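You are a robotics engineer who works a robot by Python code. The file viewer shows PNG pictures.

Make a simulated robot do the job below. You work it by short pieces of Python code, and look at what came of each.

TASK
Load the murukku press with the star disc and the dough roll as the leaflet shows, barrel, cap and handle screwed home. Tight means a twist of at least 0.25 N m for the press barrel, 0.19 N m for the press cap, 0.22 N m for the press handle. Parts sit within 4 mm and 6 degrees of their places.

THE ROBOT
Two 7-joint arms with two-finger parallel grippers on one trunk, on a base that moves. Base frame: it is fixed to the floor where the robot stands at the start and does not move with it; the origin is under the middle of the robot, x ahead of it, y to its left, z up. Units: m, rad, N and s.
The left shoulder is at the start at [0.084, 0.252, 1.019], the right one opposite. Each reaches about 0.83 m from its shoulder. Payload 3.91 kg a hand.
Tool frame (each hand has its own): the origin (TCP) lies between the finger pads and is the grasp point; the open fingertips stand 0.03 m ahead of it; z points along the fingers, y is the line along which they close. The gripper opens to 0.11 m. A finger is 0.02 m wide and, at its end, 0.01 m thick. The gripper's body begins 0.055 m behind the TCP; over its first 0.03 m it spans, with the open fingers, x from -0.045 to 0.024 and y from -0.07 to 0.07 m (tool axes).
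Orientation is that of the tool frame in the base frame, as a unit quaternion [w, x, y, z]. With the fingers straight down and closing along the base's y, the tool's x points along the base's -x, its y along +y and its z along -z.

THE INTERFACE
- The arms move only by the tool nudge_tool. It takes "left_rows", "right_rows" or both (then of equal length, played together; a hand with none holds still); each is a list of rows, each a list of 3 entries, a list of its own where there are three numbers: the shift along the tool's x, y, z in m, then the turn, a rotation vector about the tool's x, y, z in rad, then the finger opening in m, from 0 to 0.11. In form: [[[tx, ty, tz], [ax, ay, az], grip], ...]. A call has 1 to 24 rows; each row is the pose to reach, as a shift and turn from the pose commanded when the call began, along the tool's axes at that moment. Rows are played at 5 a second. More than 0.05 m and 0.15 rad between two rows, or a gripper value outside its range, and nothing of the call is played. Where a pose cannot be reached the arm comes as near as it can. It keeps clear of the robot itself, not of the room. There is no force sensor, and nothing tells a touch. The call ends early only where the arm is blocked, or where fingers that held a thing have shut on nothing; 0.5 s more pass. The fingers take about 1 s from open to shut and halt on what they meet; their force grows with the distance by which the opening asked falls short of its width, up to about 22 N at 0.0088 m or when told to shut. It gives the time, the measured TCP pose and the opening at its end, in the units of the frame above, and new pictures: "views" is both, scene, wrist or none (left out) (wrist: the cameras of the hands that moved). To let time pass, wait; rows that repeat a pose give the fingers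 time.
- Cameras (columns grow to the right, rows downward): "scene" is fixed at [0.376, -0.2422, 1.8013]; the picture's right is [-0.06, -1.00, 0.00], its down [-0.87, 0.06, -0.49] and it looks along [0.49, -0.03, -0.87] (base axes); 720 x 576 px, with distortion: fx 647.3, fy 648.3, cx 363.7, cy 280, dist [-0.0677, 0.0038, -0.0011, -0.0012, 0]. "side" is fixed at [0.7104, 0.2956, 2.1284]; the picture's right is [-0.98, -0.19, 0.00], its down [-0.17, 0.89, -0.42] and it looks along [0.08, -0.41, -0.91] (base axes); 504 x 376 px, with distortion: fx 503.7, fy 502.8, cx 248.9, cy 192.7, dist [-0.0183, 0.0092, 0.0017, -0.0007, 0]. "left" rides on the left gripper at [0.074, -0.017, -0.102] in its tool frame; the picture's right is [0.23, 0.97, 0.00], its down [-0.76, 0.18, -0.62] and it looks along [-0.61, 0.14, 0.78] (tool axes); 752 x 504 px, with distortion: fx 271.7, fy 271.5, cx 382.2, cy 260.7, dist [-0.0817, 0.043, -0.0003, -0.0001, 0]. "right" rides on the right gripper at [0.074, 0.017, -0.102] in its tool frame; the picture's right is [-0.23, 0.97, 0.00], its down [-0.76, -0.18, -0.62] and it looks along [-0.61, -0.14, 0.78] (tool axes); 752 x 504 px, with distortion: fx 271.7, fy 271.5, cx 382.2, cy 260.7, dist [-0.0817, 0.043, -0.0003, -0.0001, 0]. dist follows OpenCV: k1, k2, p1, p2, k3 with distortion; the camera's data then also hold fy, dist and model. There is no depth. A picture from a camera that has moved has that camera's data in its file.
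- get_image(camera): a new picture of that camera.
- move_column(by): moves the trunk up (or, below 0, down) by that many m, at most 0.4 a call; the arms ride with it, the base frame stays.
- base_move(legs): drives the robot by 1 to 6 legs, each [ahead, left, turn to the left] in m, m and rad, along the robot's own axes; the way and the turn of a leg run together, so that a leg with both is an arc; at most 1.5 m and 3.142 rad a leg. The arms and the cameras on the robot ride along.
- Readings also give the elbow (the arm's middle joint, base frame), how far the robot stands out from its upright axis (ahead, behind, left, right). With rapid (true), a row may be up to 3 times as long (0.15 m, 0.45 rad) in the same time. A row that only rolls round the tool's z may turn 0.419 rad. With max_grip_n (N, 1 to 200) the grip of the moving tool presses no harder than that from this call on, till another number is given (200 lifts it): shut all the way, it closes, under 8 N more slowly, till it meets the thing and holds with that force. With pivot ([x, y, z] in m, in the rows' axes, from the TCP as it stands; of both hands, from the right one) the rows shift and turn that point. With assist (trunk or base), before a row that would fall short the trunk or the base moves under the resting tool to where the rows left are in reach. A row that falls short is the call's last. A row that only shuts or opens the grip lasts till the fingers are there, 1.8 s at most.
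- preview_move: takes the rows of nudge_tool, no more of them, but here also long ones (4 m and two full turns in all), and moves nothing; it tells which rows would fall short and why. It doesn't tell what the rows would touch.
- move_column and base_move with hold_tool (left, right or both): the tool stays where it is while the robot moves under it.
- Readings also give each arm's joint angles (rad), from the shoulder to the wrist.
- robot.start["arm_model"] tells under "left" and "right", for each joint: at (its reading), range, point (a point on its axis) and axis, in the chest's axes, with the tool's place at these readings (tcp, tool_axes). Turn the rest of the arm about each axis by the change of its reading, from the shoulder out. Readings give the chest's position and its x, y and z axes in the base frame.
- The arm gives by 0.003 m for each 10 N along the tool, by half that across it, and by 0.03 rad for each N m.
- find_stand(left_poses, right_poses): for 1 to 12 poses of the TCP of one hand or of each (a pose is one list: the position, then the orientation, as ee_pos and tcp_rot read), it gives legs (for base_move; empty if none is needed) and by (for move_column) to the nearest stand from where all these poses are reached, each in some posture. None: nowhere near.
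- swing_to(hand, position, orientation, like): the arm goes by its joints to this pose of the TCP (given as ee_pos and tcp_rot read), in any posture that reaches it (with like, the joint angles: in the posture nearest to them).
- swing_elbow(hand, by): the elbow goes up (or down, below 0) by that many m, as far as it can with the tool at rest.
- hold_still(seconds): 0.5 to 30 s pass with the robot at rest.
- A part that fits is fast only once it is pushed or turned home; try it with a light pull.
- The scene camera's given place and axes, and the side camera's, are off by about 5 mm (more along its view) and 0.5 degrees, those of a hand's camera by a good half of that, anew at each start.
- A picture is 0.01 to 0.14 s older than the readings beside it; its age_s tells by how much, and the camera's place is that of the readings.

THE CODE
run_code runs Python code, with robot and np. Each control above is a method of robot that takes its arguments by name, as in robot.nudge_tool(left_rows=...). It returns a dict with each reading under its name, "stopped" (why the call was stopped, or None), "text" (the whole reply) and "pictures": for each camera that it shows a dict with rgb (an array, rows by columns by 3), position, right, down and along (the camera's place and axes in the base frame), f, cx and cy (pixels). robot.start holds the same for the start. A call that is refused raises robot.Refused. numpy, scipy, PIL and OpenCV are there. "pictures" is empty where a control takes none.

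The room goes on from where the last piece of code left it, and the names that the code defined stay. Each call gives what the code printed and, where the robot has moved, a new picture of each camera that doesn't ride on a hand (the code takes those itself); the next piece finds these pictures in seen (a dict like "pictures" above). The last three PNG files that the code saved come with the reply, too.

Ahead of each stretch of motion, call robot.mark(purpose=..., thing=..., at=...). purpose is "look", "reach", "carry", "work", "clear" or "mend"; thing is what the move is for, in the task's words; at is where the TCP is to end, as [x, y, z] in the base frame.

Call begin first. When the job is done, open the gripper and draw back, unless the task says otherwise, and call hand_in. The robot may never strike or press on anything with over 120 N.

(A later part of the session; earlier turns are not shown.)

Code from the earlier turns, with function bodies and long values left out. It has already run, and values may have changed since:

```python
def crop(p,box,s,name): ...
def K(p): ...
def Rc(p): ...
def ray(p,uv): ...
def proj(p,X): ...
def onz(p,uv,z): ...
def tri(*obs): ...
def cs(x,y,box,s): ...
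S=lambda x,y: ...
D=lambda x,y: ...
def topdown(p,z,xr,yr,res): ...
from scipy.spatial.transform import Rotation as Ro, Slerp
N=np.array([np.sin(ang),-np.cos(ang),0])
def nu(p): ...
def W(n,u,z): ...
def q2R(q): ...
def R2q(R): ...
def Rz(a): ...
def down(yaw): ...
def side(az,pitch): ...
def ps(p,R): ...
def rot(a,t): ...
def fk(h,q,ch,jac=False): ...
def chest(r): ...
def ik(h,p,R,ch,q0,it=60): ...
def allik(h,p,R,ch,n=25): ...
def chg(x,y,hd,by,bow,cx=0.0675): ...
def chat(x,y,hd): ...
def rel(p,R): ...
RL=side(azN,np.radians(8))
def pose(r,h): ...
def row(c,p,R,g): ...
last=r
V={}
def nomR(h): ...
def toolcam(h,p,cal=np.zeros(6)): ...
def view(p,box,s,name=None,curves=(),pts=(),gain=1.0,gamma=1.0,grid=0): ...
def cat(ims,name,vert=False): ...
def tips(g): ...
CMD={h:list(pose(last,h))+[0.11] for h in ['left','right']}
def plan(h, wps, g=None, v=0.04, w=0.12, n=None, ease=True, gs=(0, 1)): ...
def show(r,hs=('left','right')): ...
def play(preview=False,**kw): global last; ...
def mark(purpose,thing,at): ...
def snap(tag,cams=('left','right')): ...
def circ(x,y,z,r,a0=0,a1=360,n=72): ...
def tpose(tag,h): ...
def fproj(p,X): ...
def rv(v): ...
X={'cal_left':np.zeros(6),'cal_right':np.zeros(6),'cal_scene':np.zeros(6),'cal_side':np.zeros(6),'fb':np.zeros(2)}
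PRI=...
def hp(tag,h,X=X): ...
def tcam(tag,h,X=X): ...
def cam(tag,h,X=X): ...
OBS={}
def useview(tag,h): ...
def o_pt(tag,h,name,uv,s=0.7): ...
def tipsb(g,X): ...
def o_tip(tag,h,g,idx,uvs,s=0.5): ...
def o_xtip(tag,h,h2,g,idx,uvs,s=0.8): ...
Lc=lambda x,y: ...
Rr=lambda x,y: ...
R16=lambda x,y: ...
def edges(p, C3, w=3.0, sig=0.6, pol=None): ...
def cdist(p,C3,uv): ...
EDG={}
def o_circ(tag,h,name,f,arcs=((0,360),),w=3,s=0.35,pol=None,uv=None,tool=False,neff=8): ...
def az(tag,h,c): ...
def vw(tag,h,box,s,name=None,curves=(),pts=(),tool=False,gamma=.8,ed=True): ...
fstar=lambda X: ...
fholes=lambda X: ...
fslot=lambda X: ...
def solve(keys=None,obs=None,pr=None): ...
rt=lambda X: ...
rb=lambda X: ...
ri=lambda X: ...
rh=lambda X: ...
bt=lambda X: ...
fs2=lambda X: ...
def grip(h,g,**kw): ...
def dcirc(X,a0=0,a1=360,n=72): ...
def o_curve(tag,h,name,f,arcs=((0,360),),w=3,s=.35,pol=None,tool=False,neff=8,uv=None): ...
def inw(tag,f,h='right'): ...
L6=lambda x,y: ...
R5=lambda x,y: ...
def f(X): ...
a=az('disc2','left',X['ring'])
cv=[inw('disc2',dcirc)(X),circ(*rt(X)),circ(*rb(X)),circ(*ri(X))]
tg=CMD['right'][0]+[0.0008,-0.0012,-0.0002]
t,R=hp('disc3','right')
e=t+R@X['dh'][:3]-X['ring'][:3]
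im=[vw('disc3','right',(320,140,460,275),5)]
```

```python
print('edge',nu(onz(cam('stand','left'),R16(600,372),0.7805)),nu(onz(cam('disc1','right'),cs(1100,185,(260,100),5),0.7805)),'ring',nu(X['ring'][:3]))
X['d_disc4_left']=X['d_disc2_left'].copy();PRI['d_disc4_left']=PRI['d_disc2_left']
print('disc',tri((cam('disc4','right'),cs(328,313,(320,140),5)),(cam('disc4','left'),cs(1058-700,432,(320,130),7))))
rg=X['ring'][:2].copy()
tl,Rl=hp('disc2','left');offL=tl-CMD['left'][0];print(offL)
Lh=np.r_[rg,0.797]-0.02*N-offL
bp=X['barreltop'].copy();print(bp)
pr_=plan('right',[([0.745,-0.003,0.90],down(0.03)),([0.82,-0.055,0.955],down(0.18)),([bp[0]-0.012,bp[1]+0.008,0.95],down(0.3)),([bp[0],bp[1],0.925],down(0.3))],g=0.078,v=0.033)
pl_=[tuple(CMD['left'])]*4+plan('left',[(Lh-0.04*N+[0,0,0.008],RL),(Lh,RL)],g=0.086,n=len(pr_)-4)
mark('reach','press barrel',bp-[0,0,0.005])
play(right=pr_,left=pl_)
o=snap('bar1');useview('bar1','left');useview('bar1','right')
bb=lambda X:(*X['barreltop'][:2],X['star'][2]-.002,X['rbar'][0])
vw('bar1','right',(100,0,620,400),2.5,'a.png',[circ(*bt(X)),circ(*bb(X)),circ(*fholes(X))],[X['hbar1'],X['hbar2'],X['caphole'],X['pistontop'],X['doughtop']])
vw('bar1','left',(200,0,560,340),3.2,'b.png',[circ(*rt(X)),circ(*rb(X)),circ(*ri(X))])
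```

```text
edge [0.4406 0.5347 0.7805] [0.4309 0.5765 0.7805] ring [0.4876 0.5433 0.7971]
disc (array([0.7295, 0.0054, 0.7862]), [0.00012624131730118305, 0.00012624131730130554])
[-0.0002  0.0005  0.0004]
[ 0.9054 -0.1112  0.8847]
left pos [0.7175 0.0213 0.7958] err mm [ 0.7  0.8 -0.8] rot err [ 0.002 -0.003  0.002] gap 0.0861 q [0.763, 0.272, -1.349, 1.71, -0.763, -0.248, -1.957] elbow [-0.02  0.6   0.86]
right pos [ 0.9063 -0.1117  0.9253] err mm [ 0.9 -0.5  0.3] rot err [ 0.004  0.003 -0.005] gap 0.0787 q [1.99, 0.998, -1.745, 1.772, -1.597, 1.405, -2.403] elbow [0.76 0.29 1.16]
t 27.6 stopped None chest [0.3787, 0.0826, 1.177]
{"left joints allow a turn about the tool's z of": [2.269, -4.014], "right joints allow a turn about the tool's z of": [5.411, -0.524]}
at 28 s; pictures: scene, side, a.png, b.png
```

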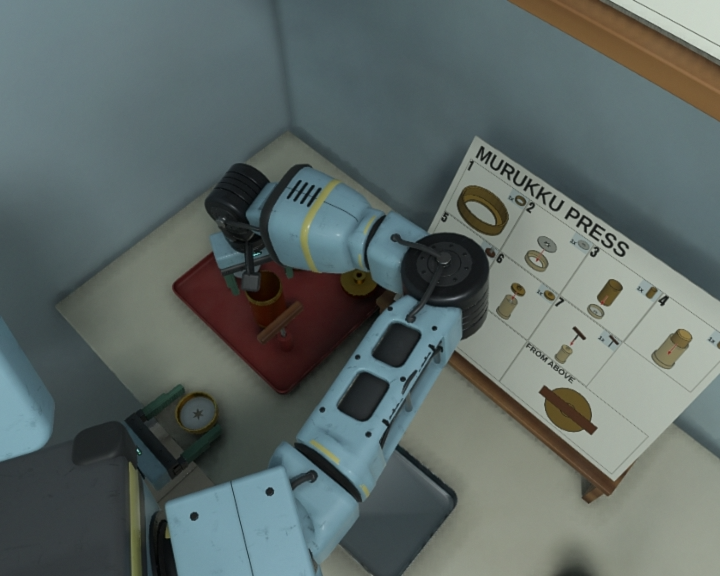

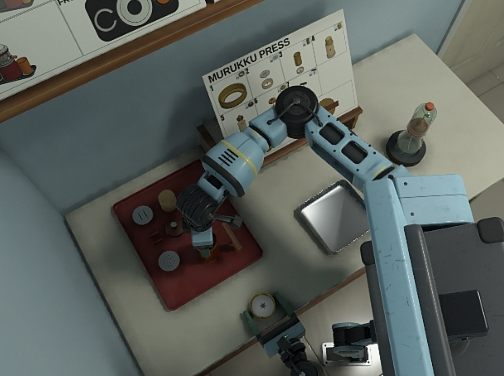

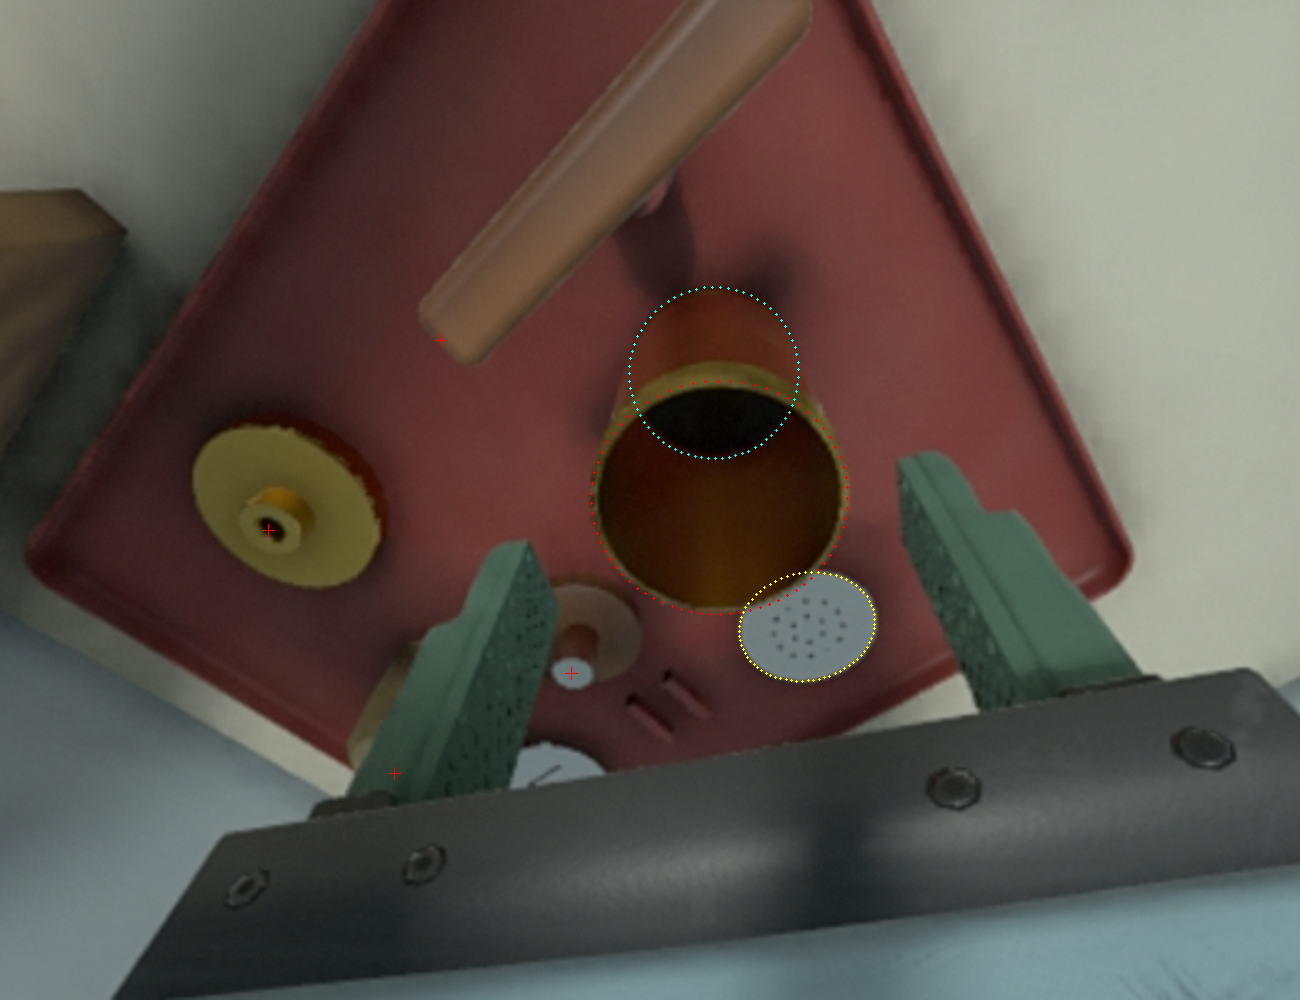

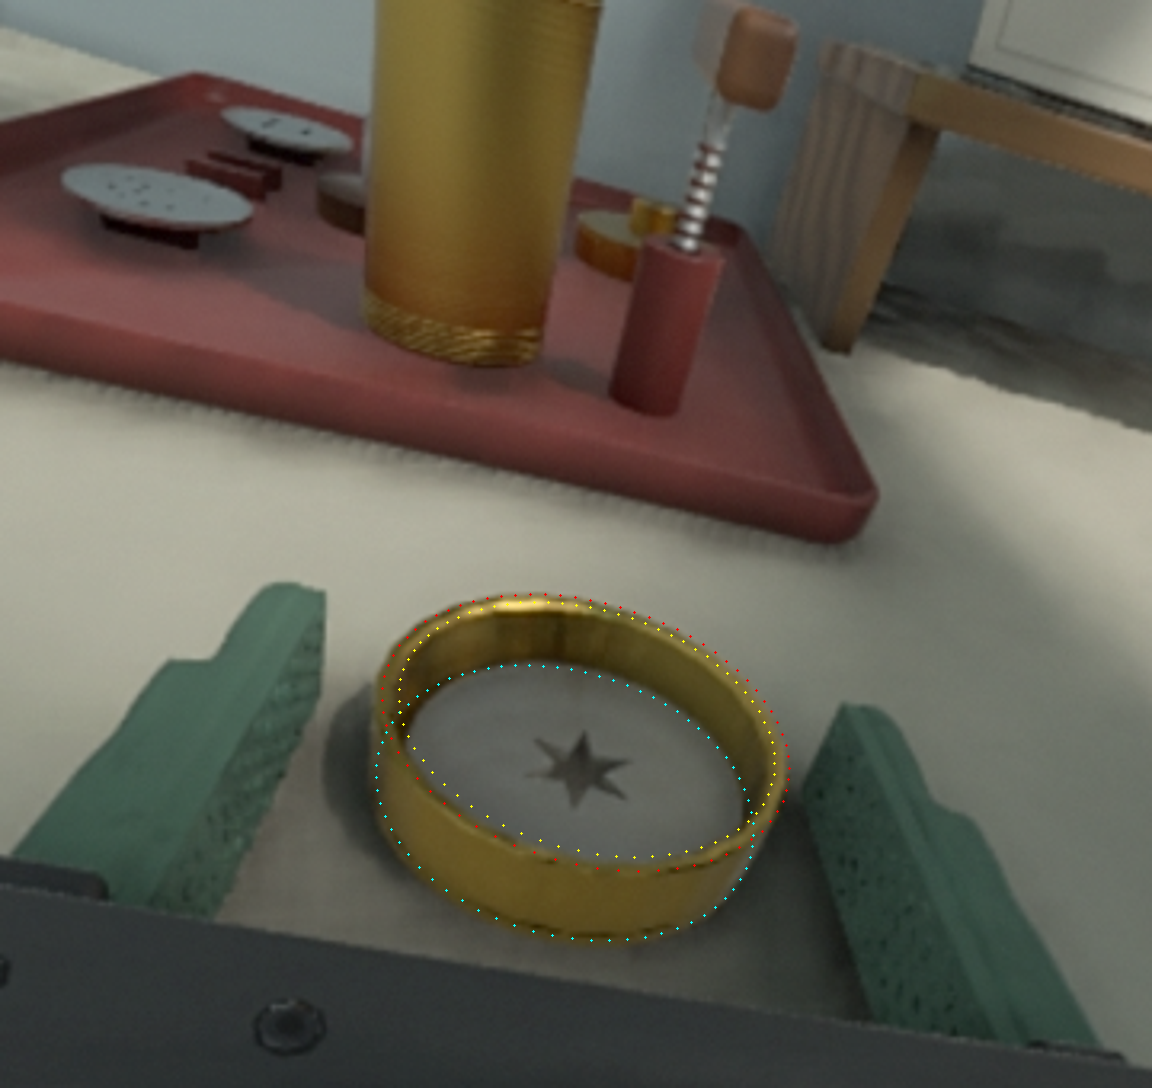

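```python
B25=lambda x,y:cs(x,y,(100,0),2.5)
X['rbi']=np.array([0.0275]);bi=lambda X:(*X['barreltop'],X['rbi'][0])
o_circ('bar1','right','bi',bi,w=2);o_circ('star1','right','bi',bi,w=4)
o_circ('bar1','right','holesE',fholes,arcs=[(-90,130)],w=2)
o_pt('bar1','right','pistontop',B25(572.5,673),.4);o_pt('bar1','right','caphole',B25(271,529),.6)
o_circ('bar1','left','holesE',fholes,w=2);o_circ('bar1','left','slotE',fslot,w=2)
a=az('bar1','left',X['ring']);o_circ('bar1','left','rb',rb,arcs=[(a-70,a+70)],pol=[1,0,-1]);o_circ('bar1','left','rt',rt,arcs=[(a+80,a+280)],pol=[1,0,-1],w=3)
solve(pr=['cal_left','cal_right','ring','barreltop','rbar','rbi','pistontop','caphole','d_bar1_right','d_bar1_left'])
t,R=hp('bar1','right');offR=t-CMD['right'][0];print(offR)
t,R=hp('bar1','left');print('ring in left',R.T@(X['ring'][:3]-t),t)
tg=X['barreltop']-[0,0,0.004]-offR*0.7
mark('reach','press barrel',tg)
play(right=plan('right',[(tg,down(0.3))],n=4),left=plan('left',[(CMD['left'][0],RL)],g=0.05,n=4))
o=snap('bar2');useview('bar2','right')
o_circ('bar2','right','bi',bi,arcs=[(-40,70),(140,250)],w=4);solve(['d_bar2_right'],[('bar2','right','bi')])
t,R=hp('bar2','right');print('barrel in right',R.T@(X['barreltop']-t))
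cat([vw('bar2','right',(250,150,520,370),3,None,[circ(*bt(X)),circ(*bb(X))]),vw('bar2','left',(260,120,520,340),3,None,[circ(*rt(X))])],'a.png')
```

```text
cal_left [-0.0002  0.0011  0.0009  0.0017 -0.005   0.0014] sd mm [0.4 0.3 0.6 1.6 1.8 1.6]
cal_right [-0.0006 -0.0021 -0.0005  0.0012 -0.0053  0.0034] sd mm [0.3 0.3 0.6 1.6 1.6 1.7]
pistontop [ 1.0141 -0.1615  0.8197] sd mm [0.8 0.6 0.9]
caphole [ 0.9591 -0.2707  0.8111] sd mm [0.8 1.  1. ]
barreltop [ 0.9055 -0.1114  0.8842] sd mm [0.4 0.4 0.6]
ring [0.7301 0.0063 0.7967 0.7803 0.0333 0.0307 0.0234] sd mm [0.5 0.5 0.6 0.6 0.2 0.2 0.3]
rbar [0.0297] sd mm [0.3]
d_bar1_left [-0.0001 -0.0007  0.      0.0006  0.0009  0.    ] sd mm [0.4 0.4 0.4 1.2 1.1 1. ]
d_bar1_right [ 0.0001 -0.0001  0.0004 -0.0005  0.0002 -0.0003] sd mm [0.4 0.4 0.5 1.2 1.1 1.1]
rbi [0.0283] sd mm [0.1]
bad {} cost 98.99684113995346
[ 0.0019 -0.0011  0.0007]
ring in left [0.0032 0.0006 0.0198] [0.717  0.0215 0.7963]
left pos [0.7175 0.0212 0.796 ] err mm [ 0.7  0.7 -0.6] rot err [ 0.002 -0.003  0.002] gap 0.0668 q [0.763, 0.272, -1.349, 1.71, -0.763, -0.25, -1.957] elbow [-0.02  0.6   0.86]
right pos [ 0.9027 -0.1112  0.8799] err mm [-1.4 -0.6  0.2] rot err [ 0.004  0.003 -0.005] gap 0.0787 q [1.904, 0.981, -1.766, 1.752, -1.66, 1.323, -2.391] elbow [0.75 0.3  1.15]
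t 28.7 stopped None chest [0.3788, 0.0826, 1.177]
{"left joints allow a turn about the tool's z of": [2.269, -4.014], "right joints allow a turn about the tool's z of": [5.411, -0.524]}
d_bar2_right [ 0.0008  0.0005  0.0001 -0.0001  0.0001  0.    ] sd mm [0.2 0.1 0.3 1.2 1.2 1.2]
bad {} cost 10.40066578873014
barrel in right [-0.0009 -0.0006 -0.0039]
at 29 s; pictures: scene, side, a.png
```

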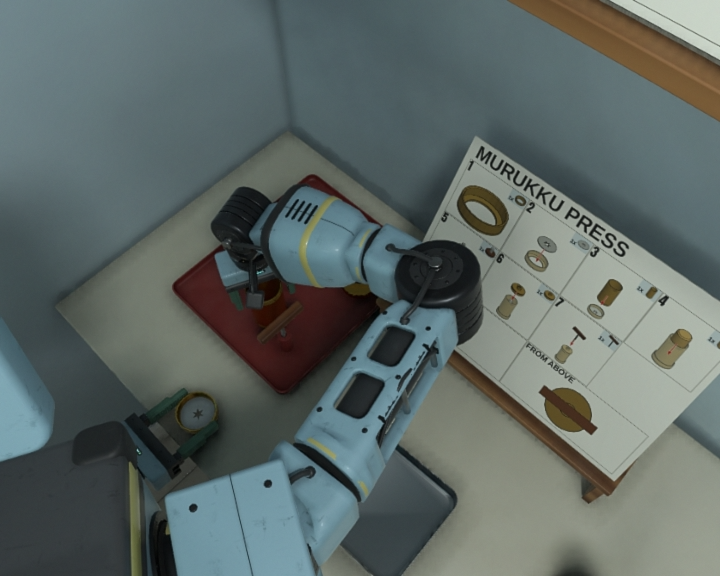

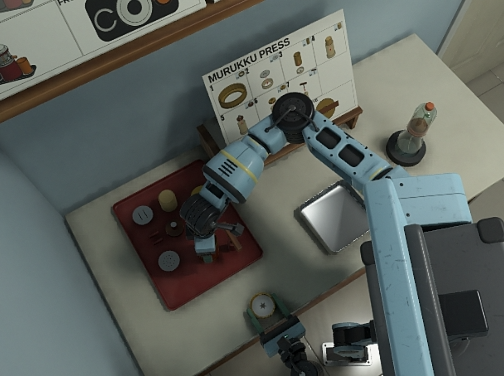

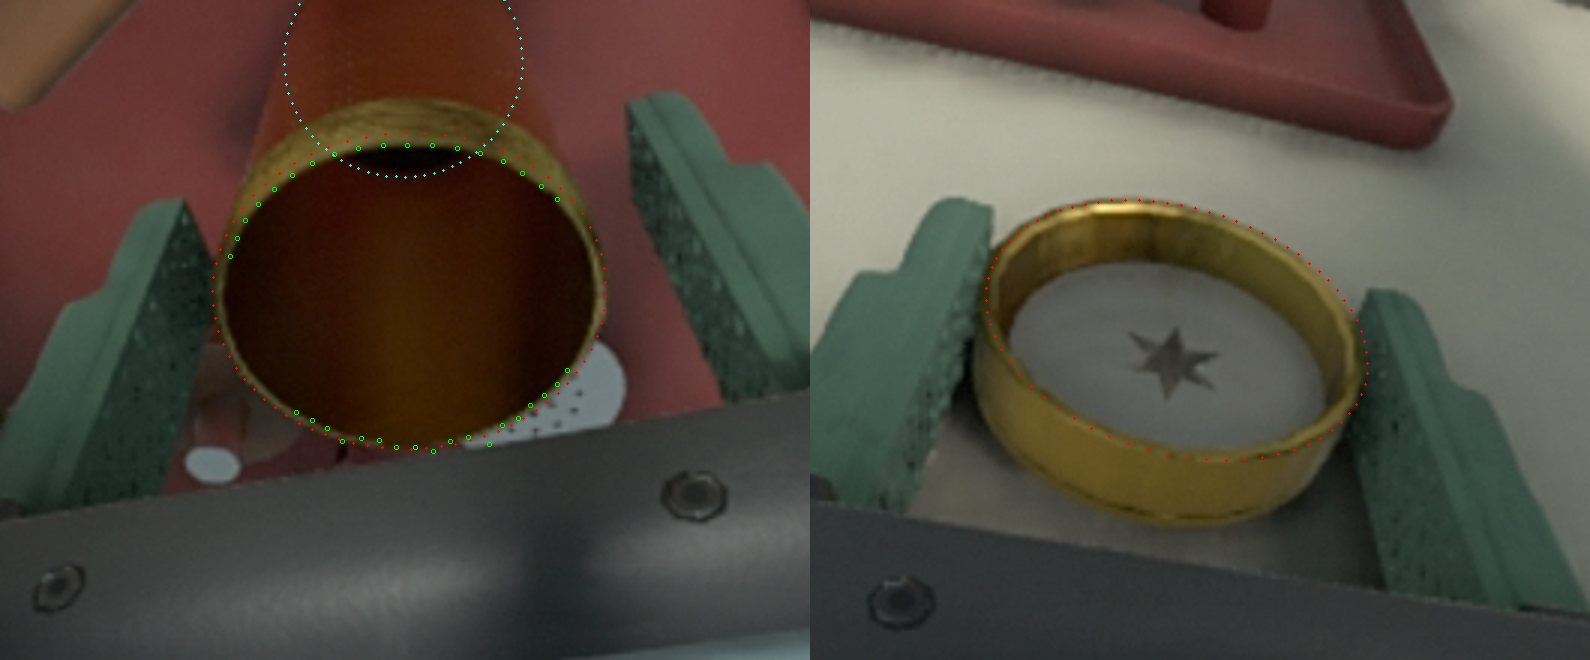

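```python
tg=CMD['right'][0]+R@np.array([-0.0008,-0.0004,0])
play(right=[(tg,down(0.3),0.078),(tg,down(0.3),0.045)],max_grip_n=14)
o=snap('bar3')
assert 0.052<last['right_finger_gap']<0.062
# ring as now held
X['ring2']=X['ring'][:2].copy();X['ring'][4]=0.034
rt2=lambda X:(*X['ring2'],X['ring'][2],X['ring'][4]);rb2=lambda X:(*X['ring2'],X['ring'][3],X['ring'][4]);ri2=lambda X:(*X['ring2'],X['ring'][2],X['ring'][5])
a=az('bar3','left',X['ring']);useview('bar3','left');X['d_bar3_left']=X['d_bar1_left'].copy()
o_circ('bar3','left','rb',rb2,arcs=[(a-70,a+70)],pol=[1,0,-1]);o_circ('bar3','left','rt',rt2,arcs=[(a+110,a+250)],pol=[1,0,-1],w=3)
o_circ('bar3','left','holesE',fholes,w=2);o_circ('bar3','left','slotE',fslot,w=2)
solve(['ring2'],[('bar3','left','rb'),('bar3','left','rt')])
rg=X['ring2'].copy()
mark('carry','press barrel',[rg[0],rg[1],0.885])
play(right=plan('right',[(tg+[0,0,0.03],down(0.3)),(W(0.66,0.60,0.93),down(0.40)),(W(0.58,0.59,0.935),down(0.85)),([rg[0],rg[1],0.928],down(1.4)),([rg[0],rg[1],0.905],down(1.4))],v=0.025))
o=snap('bar4');useview('bar4','right');useview('bar4','left');X['d_bar4_left']=X['d_bar1_left'].copy()
X['bh']=np.array([0,0,-0.004,0,0.]);X['bl']=np.array([0.100,0.0295])
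def bcirc(dz,r):
    def f(X,a0=0,a1=360,n=72): return circ(0,0,dz(X),r(X),a0,a1,n)@rv(np.r_[X['bh'][3:],0]).T+X['bh'][:3]
    return f
btop=bcirc(lambda X:0,lambda X:X['rbi'][0]);bbot=bcirc(lambda X:X['bl'][0],lambda X:X['bl'][1])
cv=[inw('bar4',btop)(X),inw('bar4',bbot)(X),circ(*rt2(X)),circ(*rb2(X)),circ(*ri2(X))]
vw('bar4','right',(290,80,490,310),4.5,'a.png',cv);vw('bar4','left',(280,80,500,310),4.5,'b.png',cv)
```

```text
left pos [0.7175 0.0212 0.796 ] err mm [ 0.7  0.7 -0.6] rot err [ 0.002 -0.003  0.002] gap 0.0668 q [0.763, 0.272, -1.351, 1.71, -0.763, -0.25, -1.957] elbow [-0.02  0.6   0.86]
right pos [ 0.9036 -0.1117  0.8786] err mm [-1.4 -1.  -1.1] rot err [ 0.004  0.001 -0.003] gap 0.0593 q [1.904, 0.983, -1.766, 1.751, -1.658, 1.323, -2.395] elbow [0.75 0.3  1.15]
t 30.0 stopped None chest [0.3788, 0.0827, 1.177]
{"right joints allow a turn about the tool's z of": [5.411, -0.524]}
ring2 [0.731  0.0061] sd mm [0.1 0.1]
bad {('bar3', 'left', 'rt'): 1.5} cost 23.952657843169376
left pos [0.7176 0.0212 0.796 ] err mm [ 0.8  0.7 -0.6] rot err [ 0.002 -0.003  0.002] gap 0.0668 q [0.761, 0.272, -1.349, 1.71, -0.764, -0.248, -1.957] elbow [-0.02  0.6   0.86]
right pos [0.7302 0.0051 0.9042] err mm [-0.8 -1.  -0.8] rot err [-0.003  0.    -0.006] gap 0.0593 q [1.943, 0.778, -1.794, 2.278, -1.754, 1.4, -2.758] elbow [0.73 0.36 1.15]
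t 33.2 stopped None chest [0.3788, 0.0825, 1.1773]
{"right joints allow a turn about the tool's z of": [5.76, -0.175]}
at 33 s; pictures: scene, side, a.png, b.png
```

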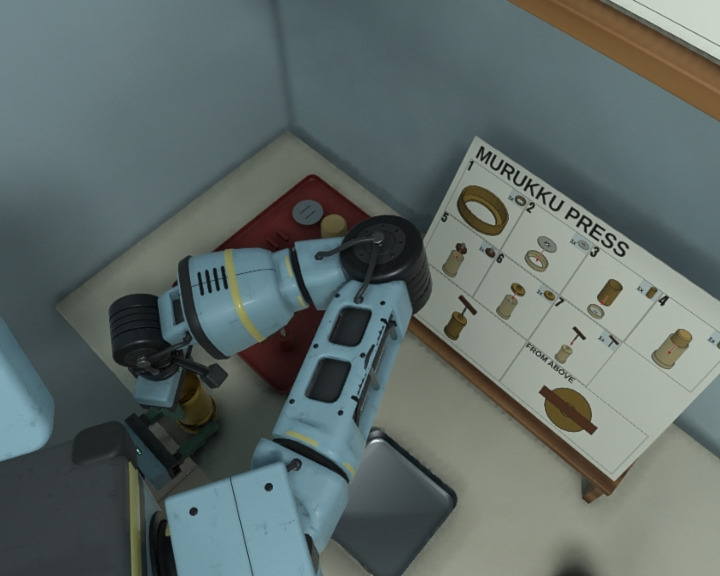

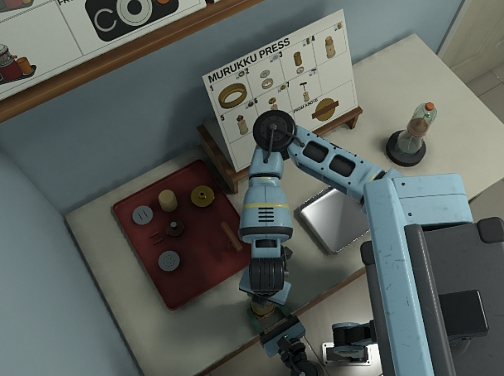

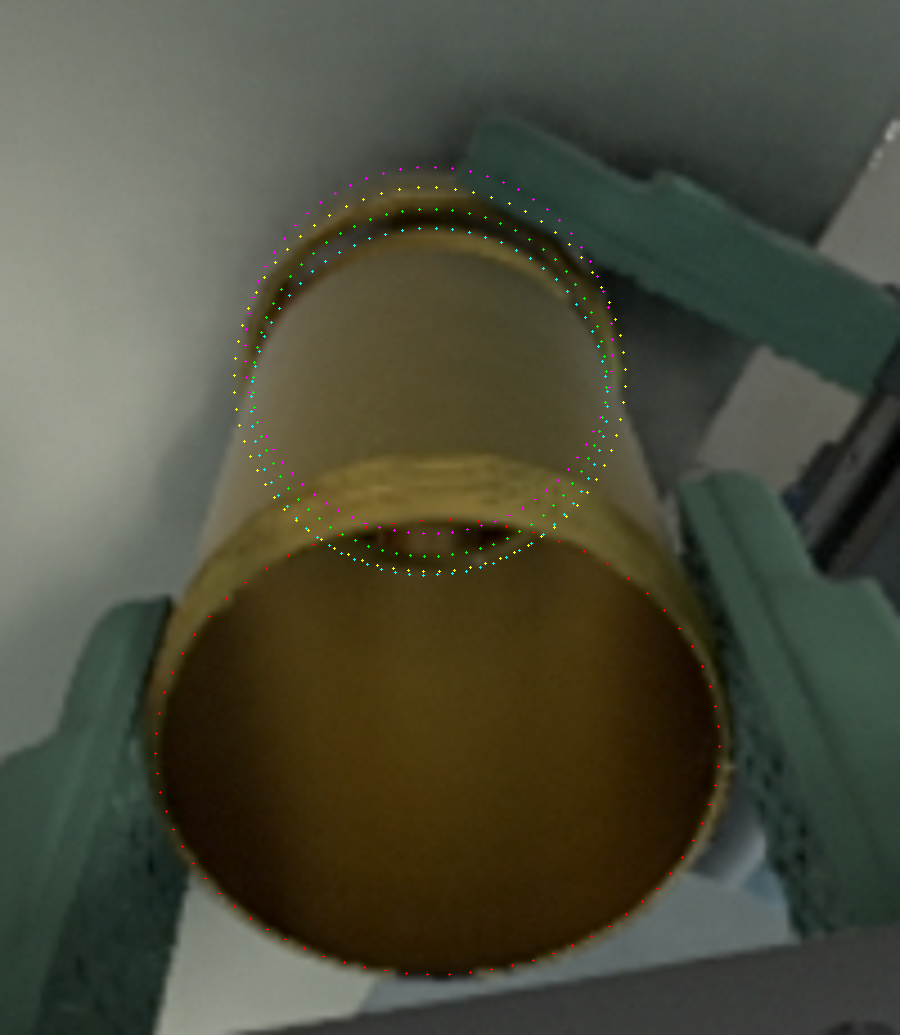

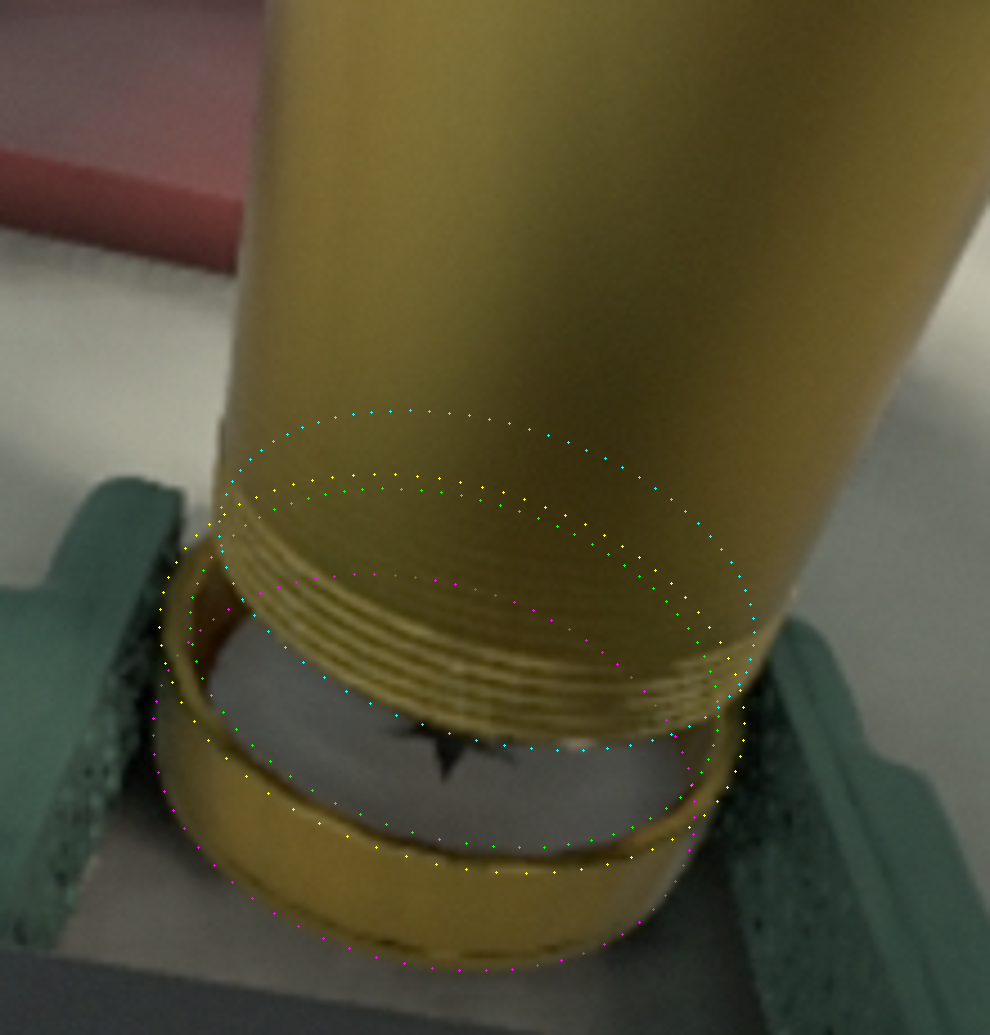

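```python
for k in [('bar3','left','rb'),('bar3','left','rt')]: del OBS[k],EDG[k]
X['rg2']=np.array([0.7303,0.0065,0.7966,0.031,0.034,0.7803]);del X['ring2']
ri2=lambda X:X['rg2'][:4];rt2=lambda X:X['rg2'][[0,1,2,4]];rb2=lambda X:X['rg2'][[0,1,5,4]]
a=az('bar4','left',X['rg2']);o_circ('bar4','left','ri',ri2,arcs=[(a-100,a+95)],w=1.6,pol=[1,1,0]);o_circ('bar3','left','ri',ri2,arcs=[(a-100,a+95)],w=1.6,pol=[1,1,0])
o_circ('bar3','left','rt',rt2,arcs=[(a+115,a+250)],w=1.8,pol=[0,0,1])
a=az('bar4','right',X['rg2']);o_circ('bar4','right','ri',ri2,arcs=[(a-15,a+75)],w=1.5,pol=[1,1,0])
o_curve('bar4','right','btop',btop,tool=True,w=1.6,pol=[1,1,0])
o_curve('bar4','right','bbot',bbot,arcs=[(-60,50)],tool=True,w=2,pol=[1,1,0])
t,R=hp('bar4','right');d=R.T@(cam('bar4','left')['position']-t);a=np.degrees(np.arctan2(d[1],d[0]))
o_curve('bar4','left','bbot',inw('bar4',bbot),arcs=[(a-75,a+75)],w=2.5,pol=[1,0.5,-1])
def o_sil(tag,h,name,axf,uvs,s=0.5,tool=False):
    # silhouette pixels of a cylinder; axf(X)-> point, direction, radius
    def g(X):
        p=(tcam if tool else cam)(tag,h,X);c,d,r=axf(X);out=[]
        for uv in uvs:
            o,e=ray(p,uv);n=np.cross(e,d);n/=np.linalg.norm(n);out.append((abs((c-o)@n)-r)/(0.0005*s))
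        return np.array(out)
    OBS[tag,h,name]=g
def bax(tag):
    def f(X):
        t,R=hp(tag,'right',X);return t+R@X['bh'][:3],R@rv(np.r_[X['bh'][3:],0])[:,2],X['bl'][1]
    return f
o_sil('bar4','left','bsil',bax('bar4'),[cs(*a,(280,80),4.5) for a in [(266,10),(243,200),(226,380),(985,210),(890,400),(820,540)]],s=.8)
solve(pr=['cal_left','cal_right','rg2','bh','bl','rbi','d_bar4_right','d_bar4_left'])
t,R=hp('bar4','right');c,d,_=bax('bar4')(X);print('off',t-CMD['right'][0],'axis',d,'bottom-ring',c+d*X['bl'][0]-X['rg2'][:3])
cv=[inw('bar4',btop)(X),inw('bar4',bbot)(X),circ(*rt2(X)),circ(*ri2(X))]
vw('bar4','right',(330,105,445,190),9,'a.png',cv);vw('bar4','left',(300,150,470,310),6,'b.png',cv)
```

```text
cal_left [-0.0001  0.001   0.001   0.001  -0.0056  0.0015] sd mm [0.4 0.3 0.6 1.5 1.7 1.4]
cal_right [-0.0007 -0.0021 -0.0005  0.0009 -0.0049  0.0034] sd mm [0.3 0.3 0.5 1.5 1.6 1.6]
rbi [0.0283] sd mm [0.1]
d_bar4_right [ 0.     -0.      0.0003  0.      0.0002  0.    ] sd mm [0.5 0.6 0.7 1.2 1.2 1.2]
d_bar4_left [-0.0001 -0.0005 -0.0003  0.0002 -0.0004 -0.    ] sd mm [0.4 0.5 0.5 1.2 1.2 1.2]
bh [-0.0001 -0.0001 -0.0038 -0.005  -0.0053] sd mm [0.3 0.2 0.5 2.7 3.8]
bl [0.0987 0.0301] sd mm [0.9 0.2]
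rg2 [0.7304 0.0065 0.7963 0.031  0.0342 0.7803] sd mm [ 0.5  0.5  0.6  0.2  0.4 30. ]
bad {} cost 146.2595210850023
off [-0.0002 -0.0009  0.    ] axis [-0.0043  0.0049 -1.    ] bottom-ring [ 0.0001 -0.0008  0.0138]
at 33 s; pictures: a.png, b.png
```

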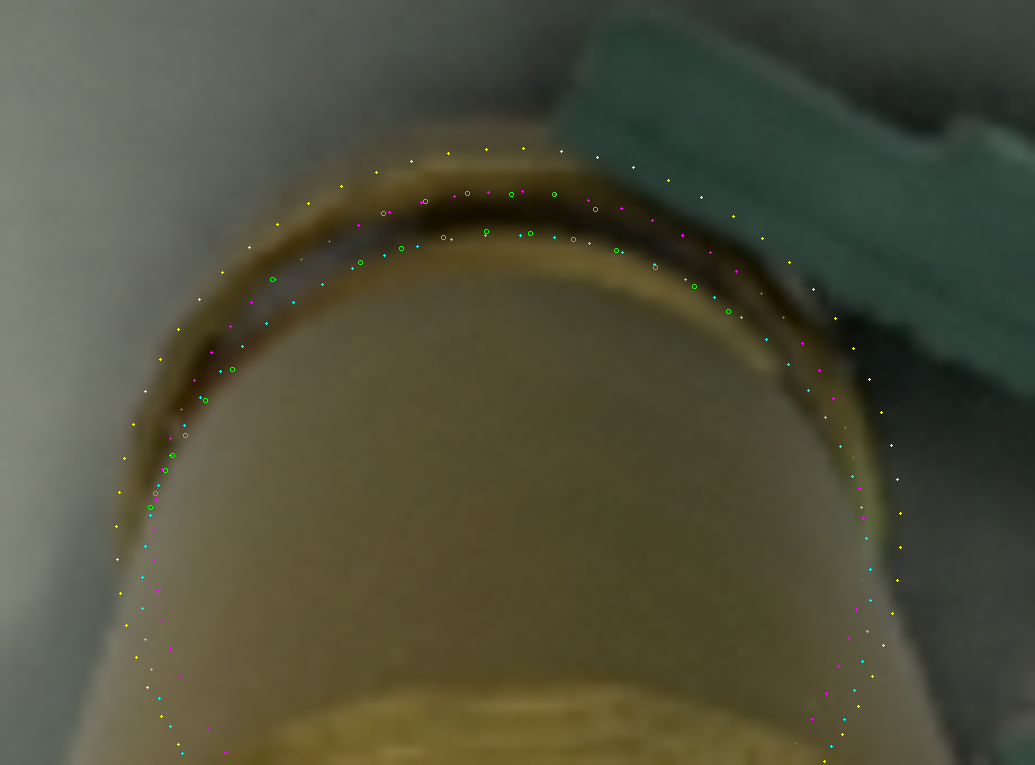

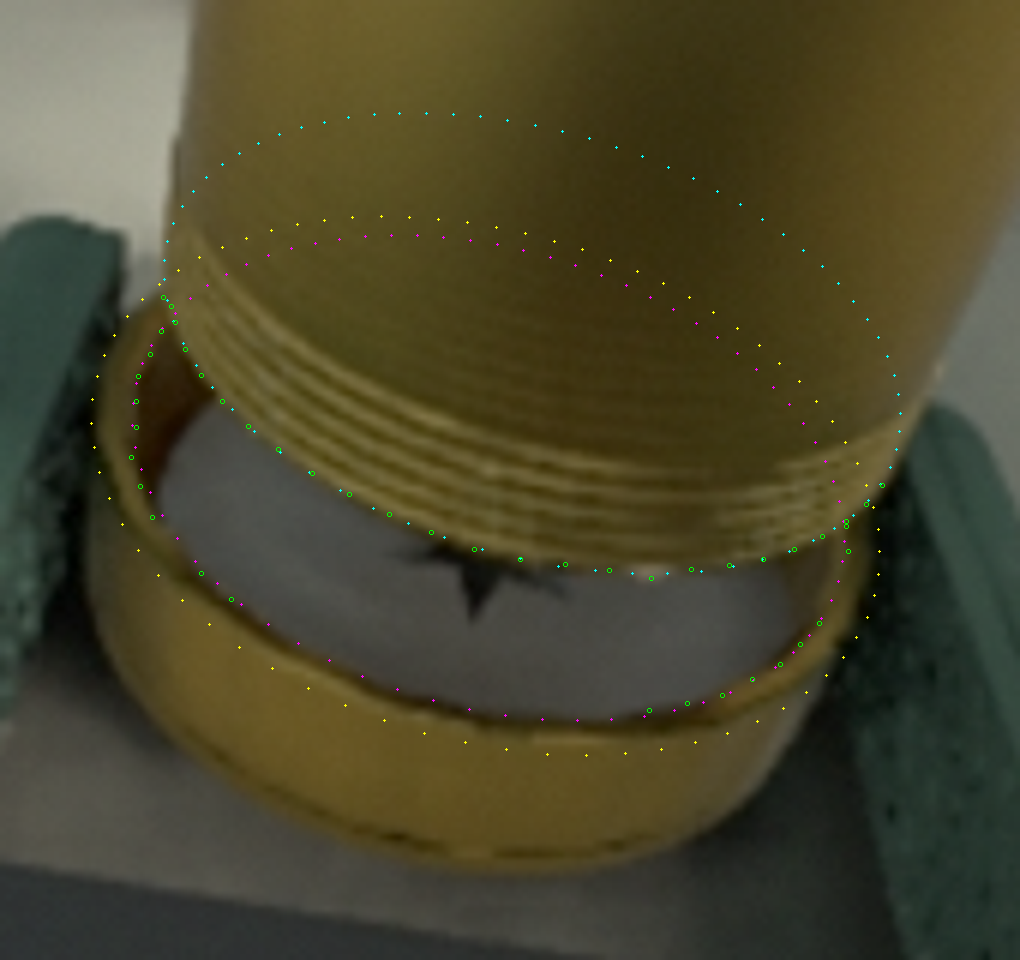

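```python
tg=CMD['right'][0]+[-0.0001,0.0008,0]
play(right=plan('right',[(tg-[0,0,0.008],down(1.4)),(tg-[0,0,0.018],down(1.4))],n=5))
def barrel_z(tag):
    useview(tag,'right');useview(tag,'left');X['d_%s_left'%tag]=X['d_bar4_left'].copy()
    c,d,_=bax(tag)(X);t,R=hp(tag,'right');print('off',((t-CMD['right'][0])*1e3).round(1),'bottom-ring',((c+d*X['bl'][0]-X['rg2'][:3])*1e3).round(1))
o=snap('bar5');barrel_z('bar5')
cat([vw('bar5','right',(300,90,480,310),4,None,[inw('bar5',btop)(X)]),vw('bar5','left',(300,150,470,310),5.5,None,[inw('bar5',bbot)(X),circ(*ri2(X))])],'a.png')
```

```text
left pos [0.7176 0.0212 0.796 ] err mm [ 0.8  0.7 -0.6] rot err [ 0.004 -0.002 -0.   ] gap 0.0668 q [0.768, 0.274, -1.353, 1.714, -0.761, -0.253, -1.958] elbow [-0.02  0.6   0.87]
right pos [0.7318 0.0063 0.8879] err mm [ 0.9 -0.6  0.9] rot err [-0.002 -0.001 -0.008] gap 0.0593 q [1.934, 0.764, -1.838, 2.258, -1.791, 1.365, -2.754] elbow [0.73 0.36 1.15]
t 34.5 stopped None chest [0.3783, 0.0808, 1.1765]
{"right joints allow a turn about the tool's z of": [5.934, -0.175]}
off [ 1.3 -1.2  1.7] bottom-ring [ 1.5 -0.3 -2.6]
at 35 s; pictures: scene, side, a.png
```

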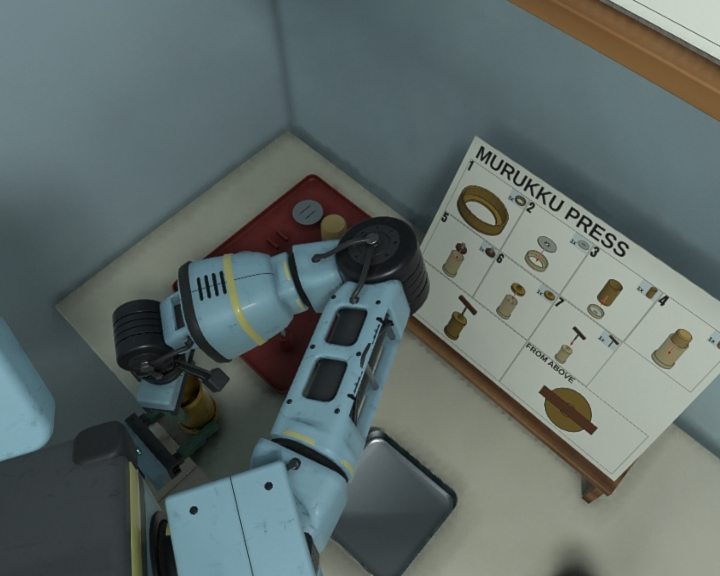

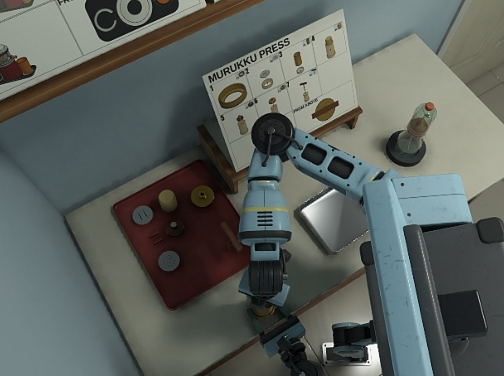

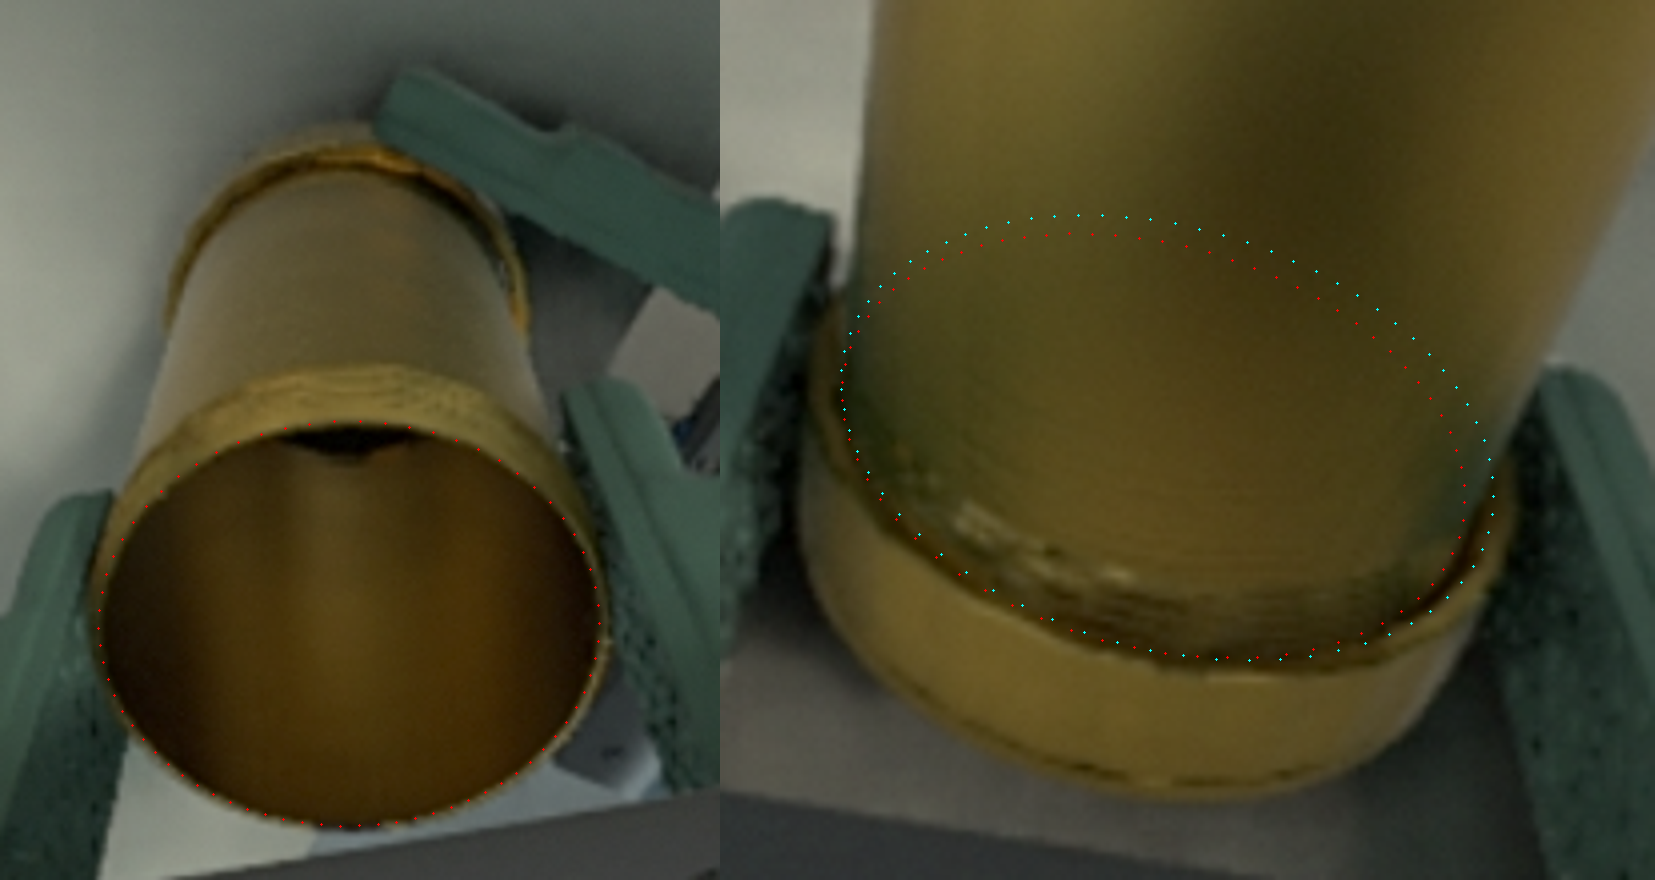

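```python
tg=CMD['right'][0]+[-0.0007,0.0001,-0.003]
mark('work','press barrel',tg)
play(right=plan('right',[(tg,down(1.4))],n=2))
o=snap('bar6');barrel_z('bar6')
cat([vw('bar6','right',(300,90,480,310),4,None,[inw('bar6',btop)(X)]),vw('bar6','left',(300,150,470,310),5.5,None,[inw('bar6',bbot)(X),circ(*ri2(X))])],'a.png')
for tag in ['bar4','bar5','bar6']:
    r=V[tag]['r'];print(tag,((fk('right',r['right_joint angles'],chest(r))[0]-V[tag]['cmd']['right'][0])*1e3).round(1))
```

```text
left pos [0.7177 0.0214 0.796 ] err mm [ 0.9  0.9 -0.6] rot err [ 0.002 -0.004  0.002] gap 0.0669 q [0.766, 0.274, -1.351, 1.714, -0.761, -0.253, -1.957] elbow [-0.02  0.6   0.87]
right pos [0.7304 0.0053 0.8867] err mm [ 0.2 -1.7  2.7] rot err [-0.002 -0.001 -0.008] gap 0.0593 q [1.929, 0.764, -1.841, 2.258, -1.799, 1.363, -2.751] elbow [0.73 0.37 1.15]
t 35.1 stopped None chest [0.3783, 0.0808, 1.1765]
{"right joints allow a turn about the tool's z of": [5.934, -0.175]}
off [ 1.  -1.4  2.7] bottom-ring [ 0.7 -0.2 -4.6]
bar4 [ 0.1 -0.5  0.5]
bar5 [ 0.6 -2.1  1.1]
bar6 [ 0.8 -2.6  1.8]
at 35 s; pictures: scene, side, a.png
```

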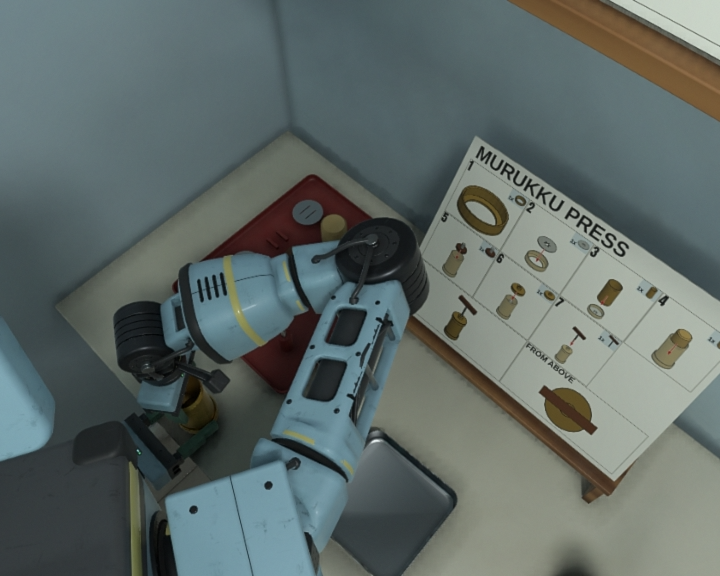

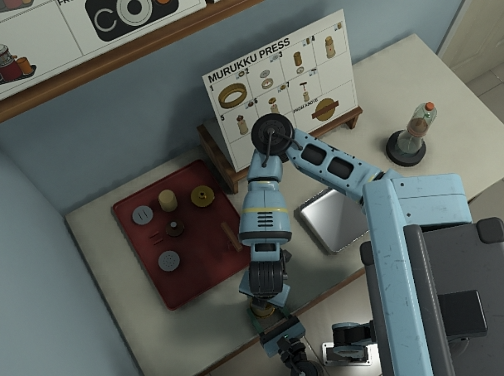

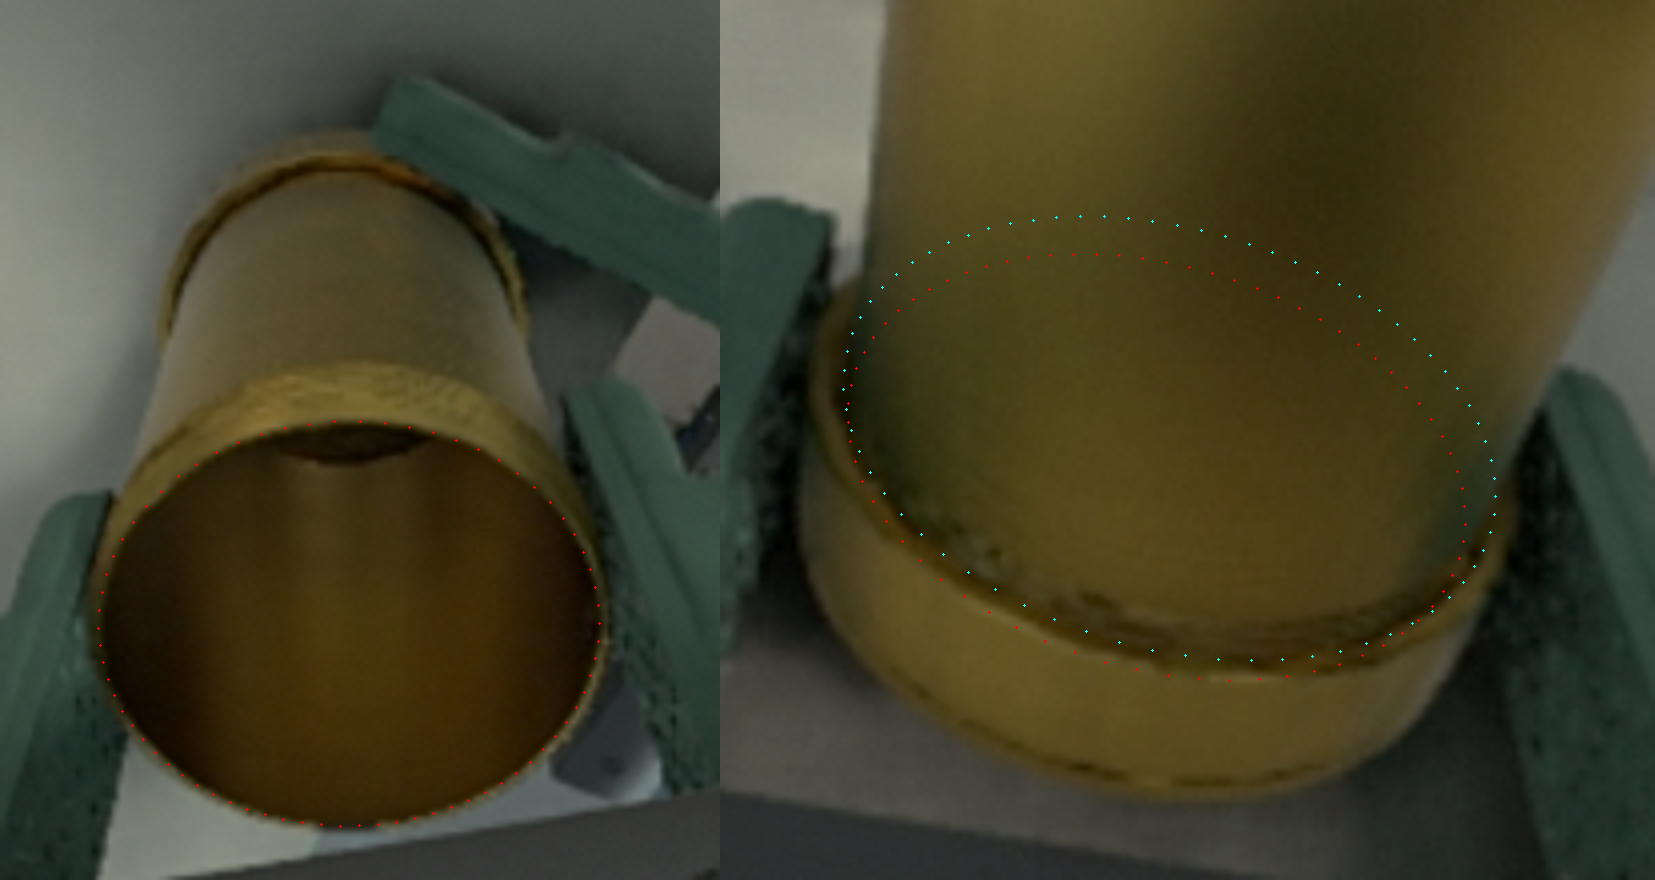

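```python
def screw(a,dz,step=0.3,dxy=(0,0),g=None,**kw):
    # a: clockwise angle seen from above, under pi per call
    n=max(1,int(np.ceil(abs(a)/step)));p,R,g0=CMD['right'];g=g0 if g is None else g
    return play(right=[(p+np.array([dxy[0],dxy[1],-dz])*i/n,Rz(-a*i/n)@R,g) for i in range(1,n+1)],**kw)
def twist(tag):
    o=V[tag];out={}
    for h in ['left','right']:
        t,R=tpose(tag,h);f=fk(h,o['r'][h+'_joint angles'],chest(o['r']));c=o['cmd'][h]
        print(tag,h,'dpos',((t-c[0])*1e3).round(1),'fk',((f[0]-c[0])*1e3).round(1),'drot',(Ro.from_matrix(R@c[1].T).as_rotvec()*1e3).round(1),'fk',(Ro.from_matrix(f[1]@c[1].T).as_rotvec()*1e3).round(1))
def barview(tag):
    o=snap(tag);barrel_z(tag);twist(tag)
    cat([vw(tag,'right',(300,90,480,310),4,None,[inw(tag,btop)(X)]),vw(tag,'left',(300,150,470,310),5.5,None,[circ(*ri2(X))])],'a.png')
twist('bar6')
screw(2.7,0.002,dxy=(0,0.0003));barview('bar7')
```

```text
bar6 left dpos [ 0.6  1.6 -0.1] fk [ 1.2 -0.6 -0.2] drot [ 2.2 -5.3  1.6] fk [ 1.7 -3.   2.7]
bar6 right dpos [ 1.  -1.4  2.7] fk [ 0.8 -2.6  1.8] drot [-0.3 -1.4 -8. ] fk [-2.6 -0.8 -6.6]
left pos [0.7174 0.0202 0.7964] err mm [ 0.6 -0.3 -0.2] rot err [ 0.006 -0.006  0.003] gap 0.0668 q [0.771, 0.274, -1.356, 1.714, -0.759, -0.257, -1.96] elbow [-0.02  0.6   0.87]
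right pos [0.7292 0.0072 0.8843] err mm [-1.  -0.1  2.3] rot err [ 0.002 -0.001 -0.007] gap 0.0591 q [1.737, 0.785, -1.632, 2.258, -1.857, 1.501, -0.086] elbow [0.73 0.35 1.1 ]
t 37.6 stopped None chest [0.3782, 0.081, 1.1765]
{"right joints allow a turn about the tool's z of": [3.142, -2.967]}
off [ 0.1 -0.1  2.8] bottom-ring [ 0.7  0.3 -6.5]
bar7 left dpos [ 0.3  0.  -0.2] fk [ 1.3 -0.8 -0.2] drot [ 5.9 -6.2  0.7] fk [ 6.6 -5.9  1.6]
bar7 right dpos [ 0.1 -0.1  2.8] fk [ 0.6 -1.6  2.7] drot [ 1.9 -1.6 -7.6] fk [ 0.9 -2.7 -6.6]
at 38 s; pictures: scene, side, a.png
```

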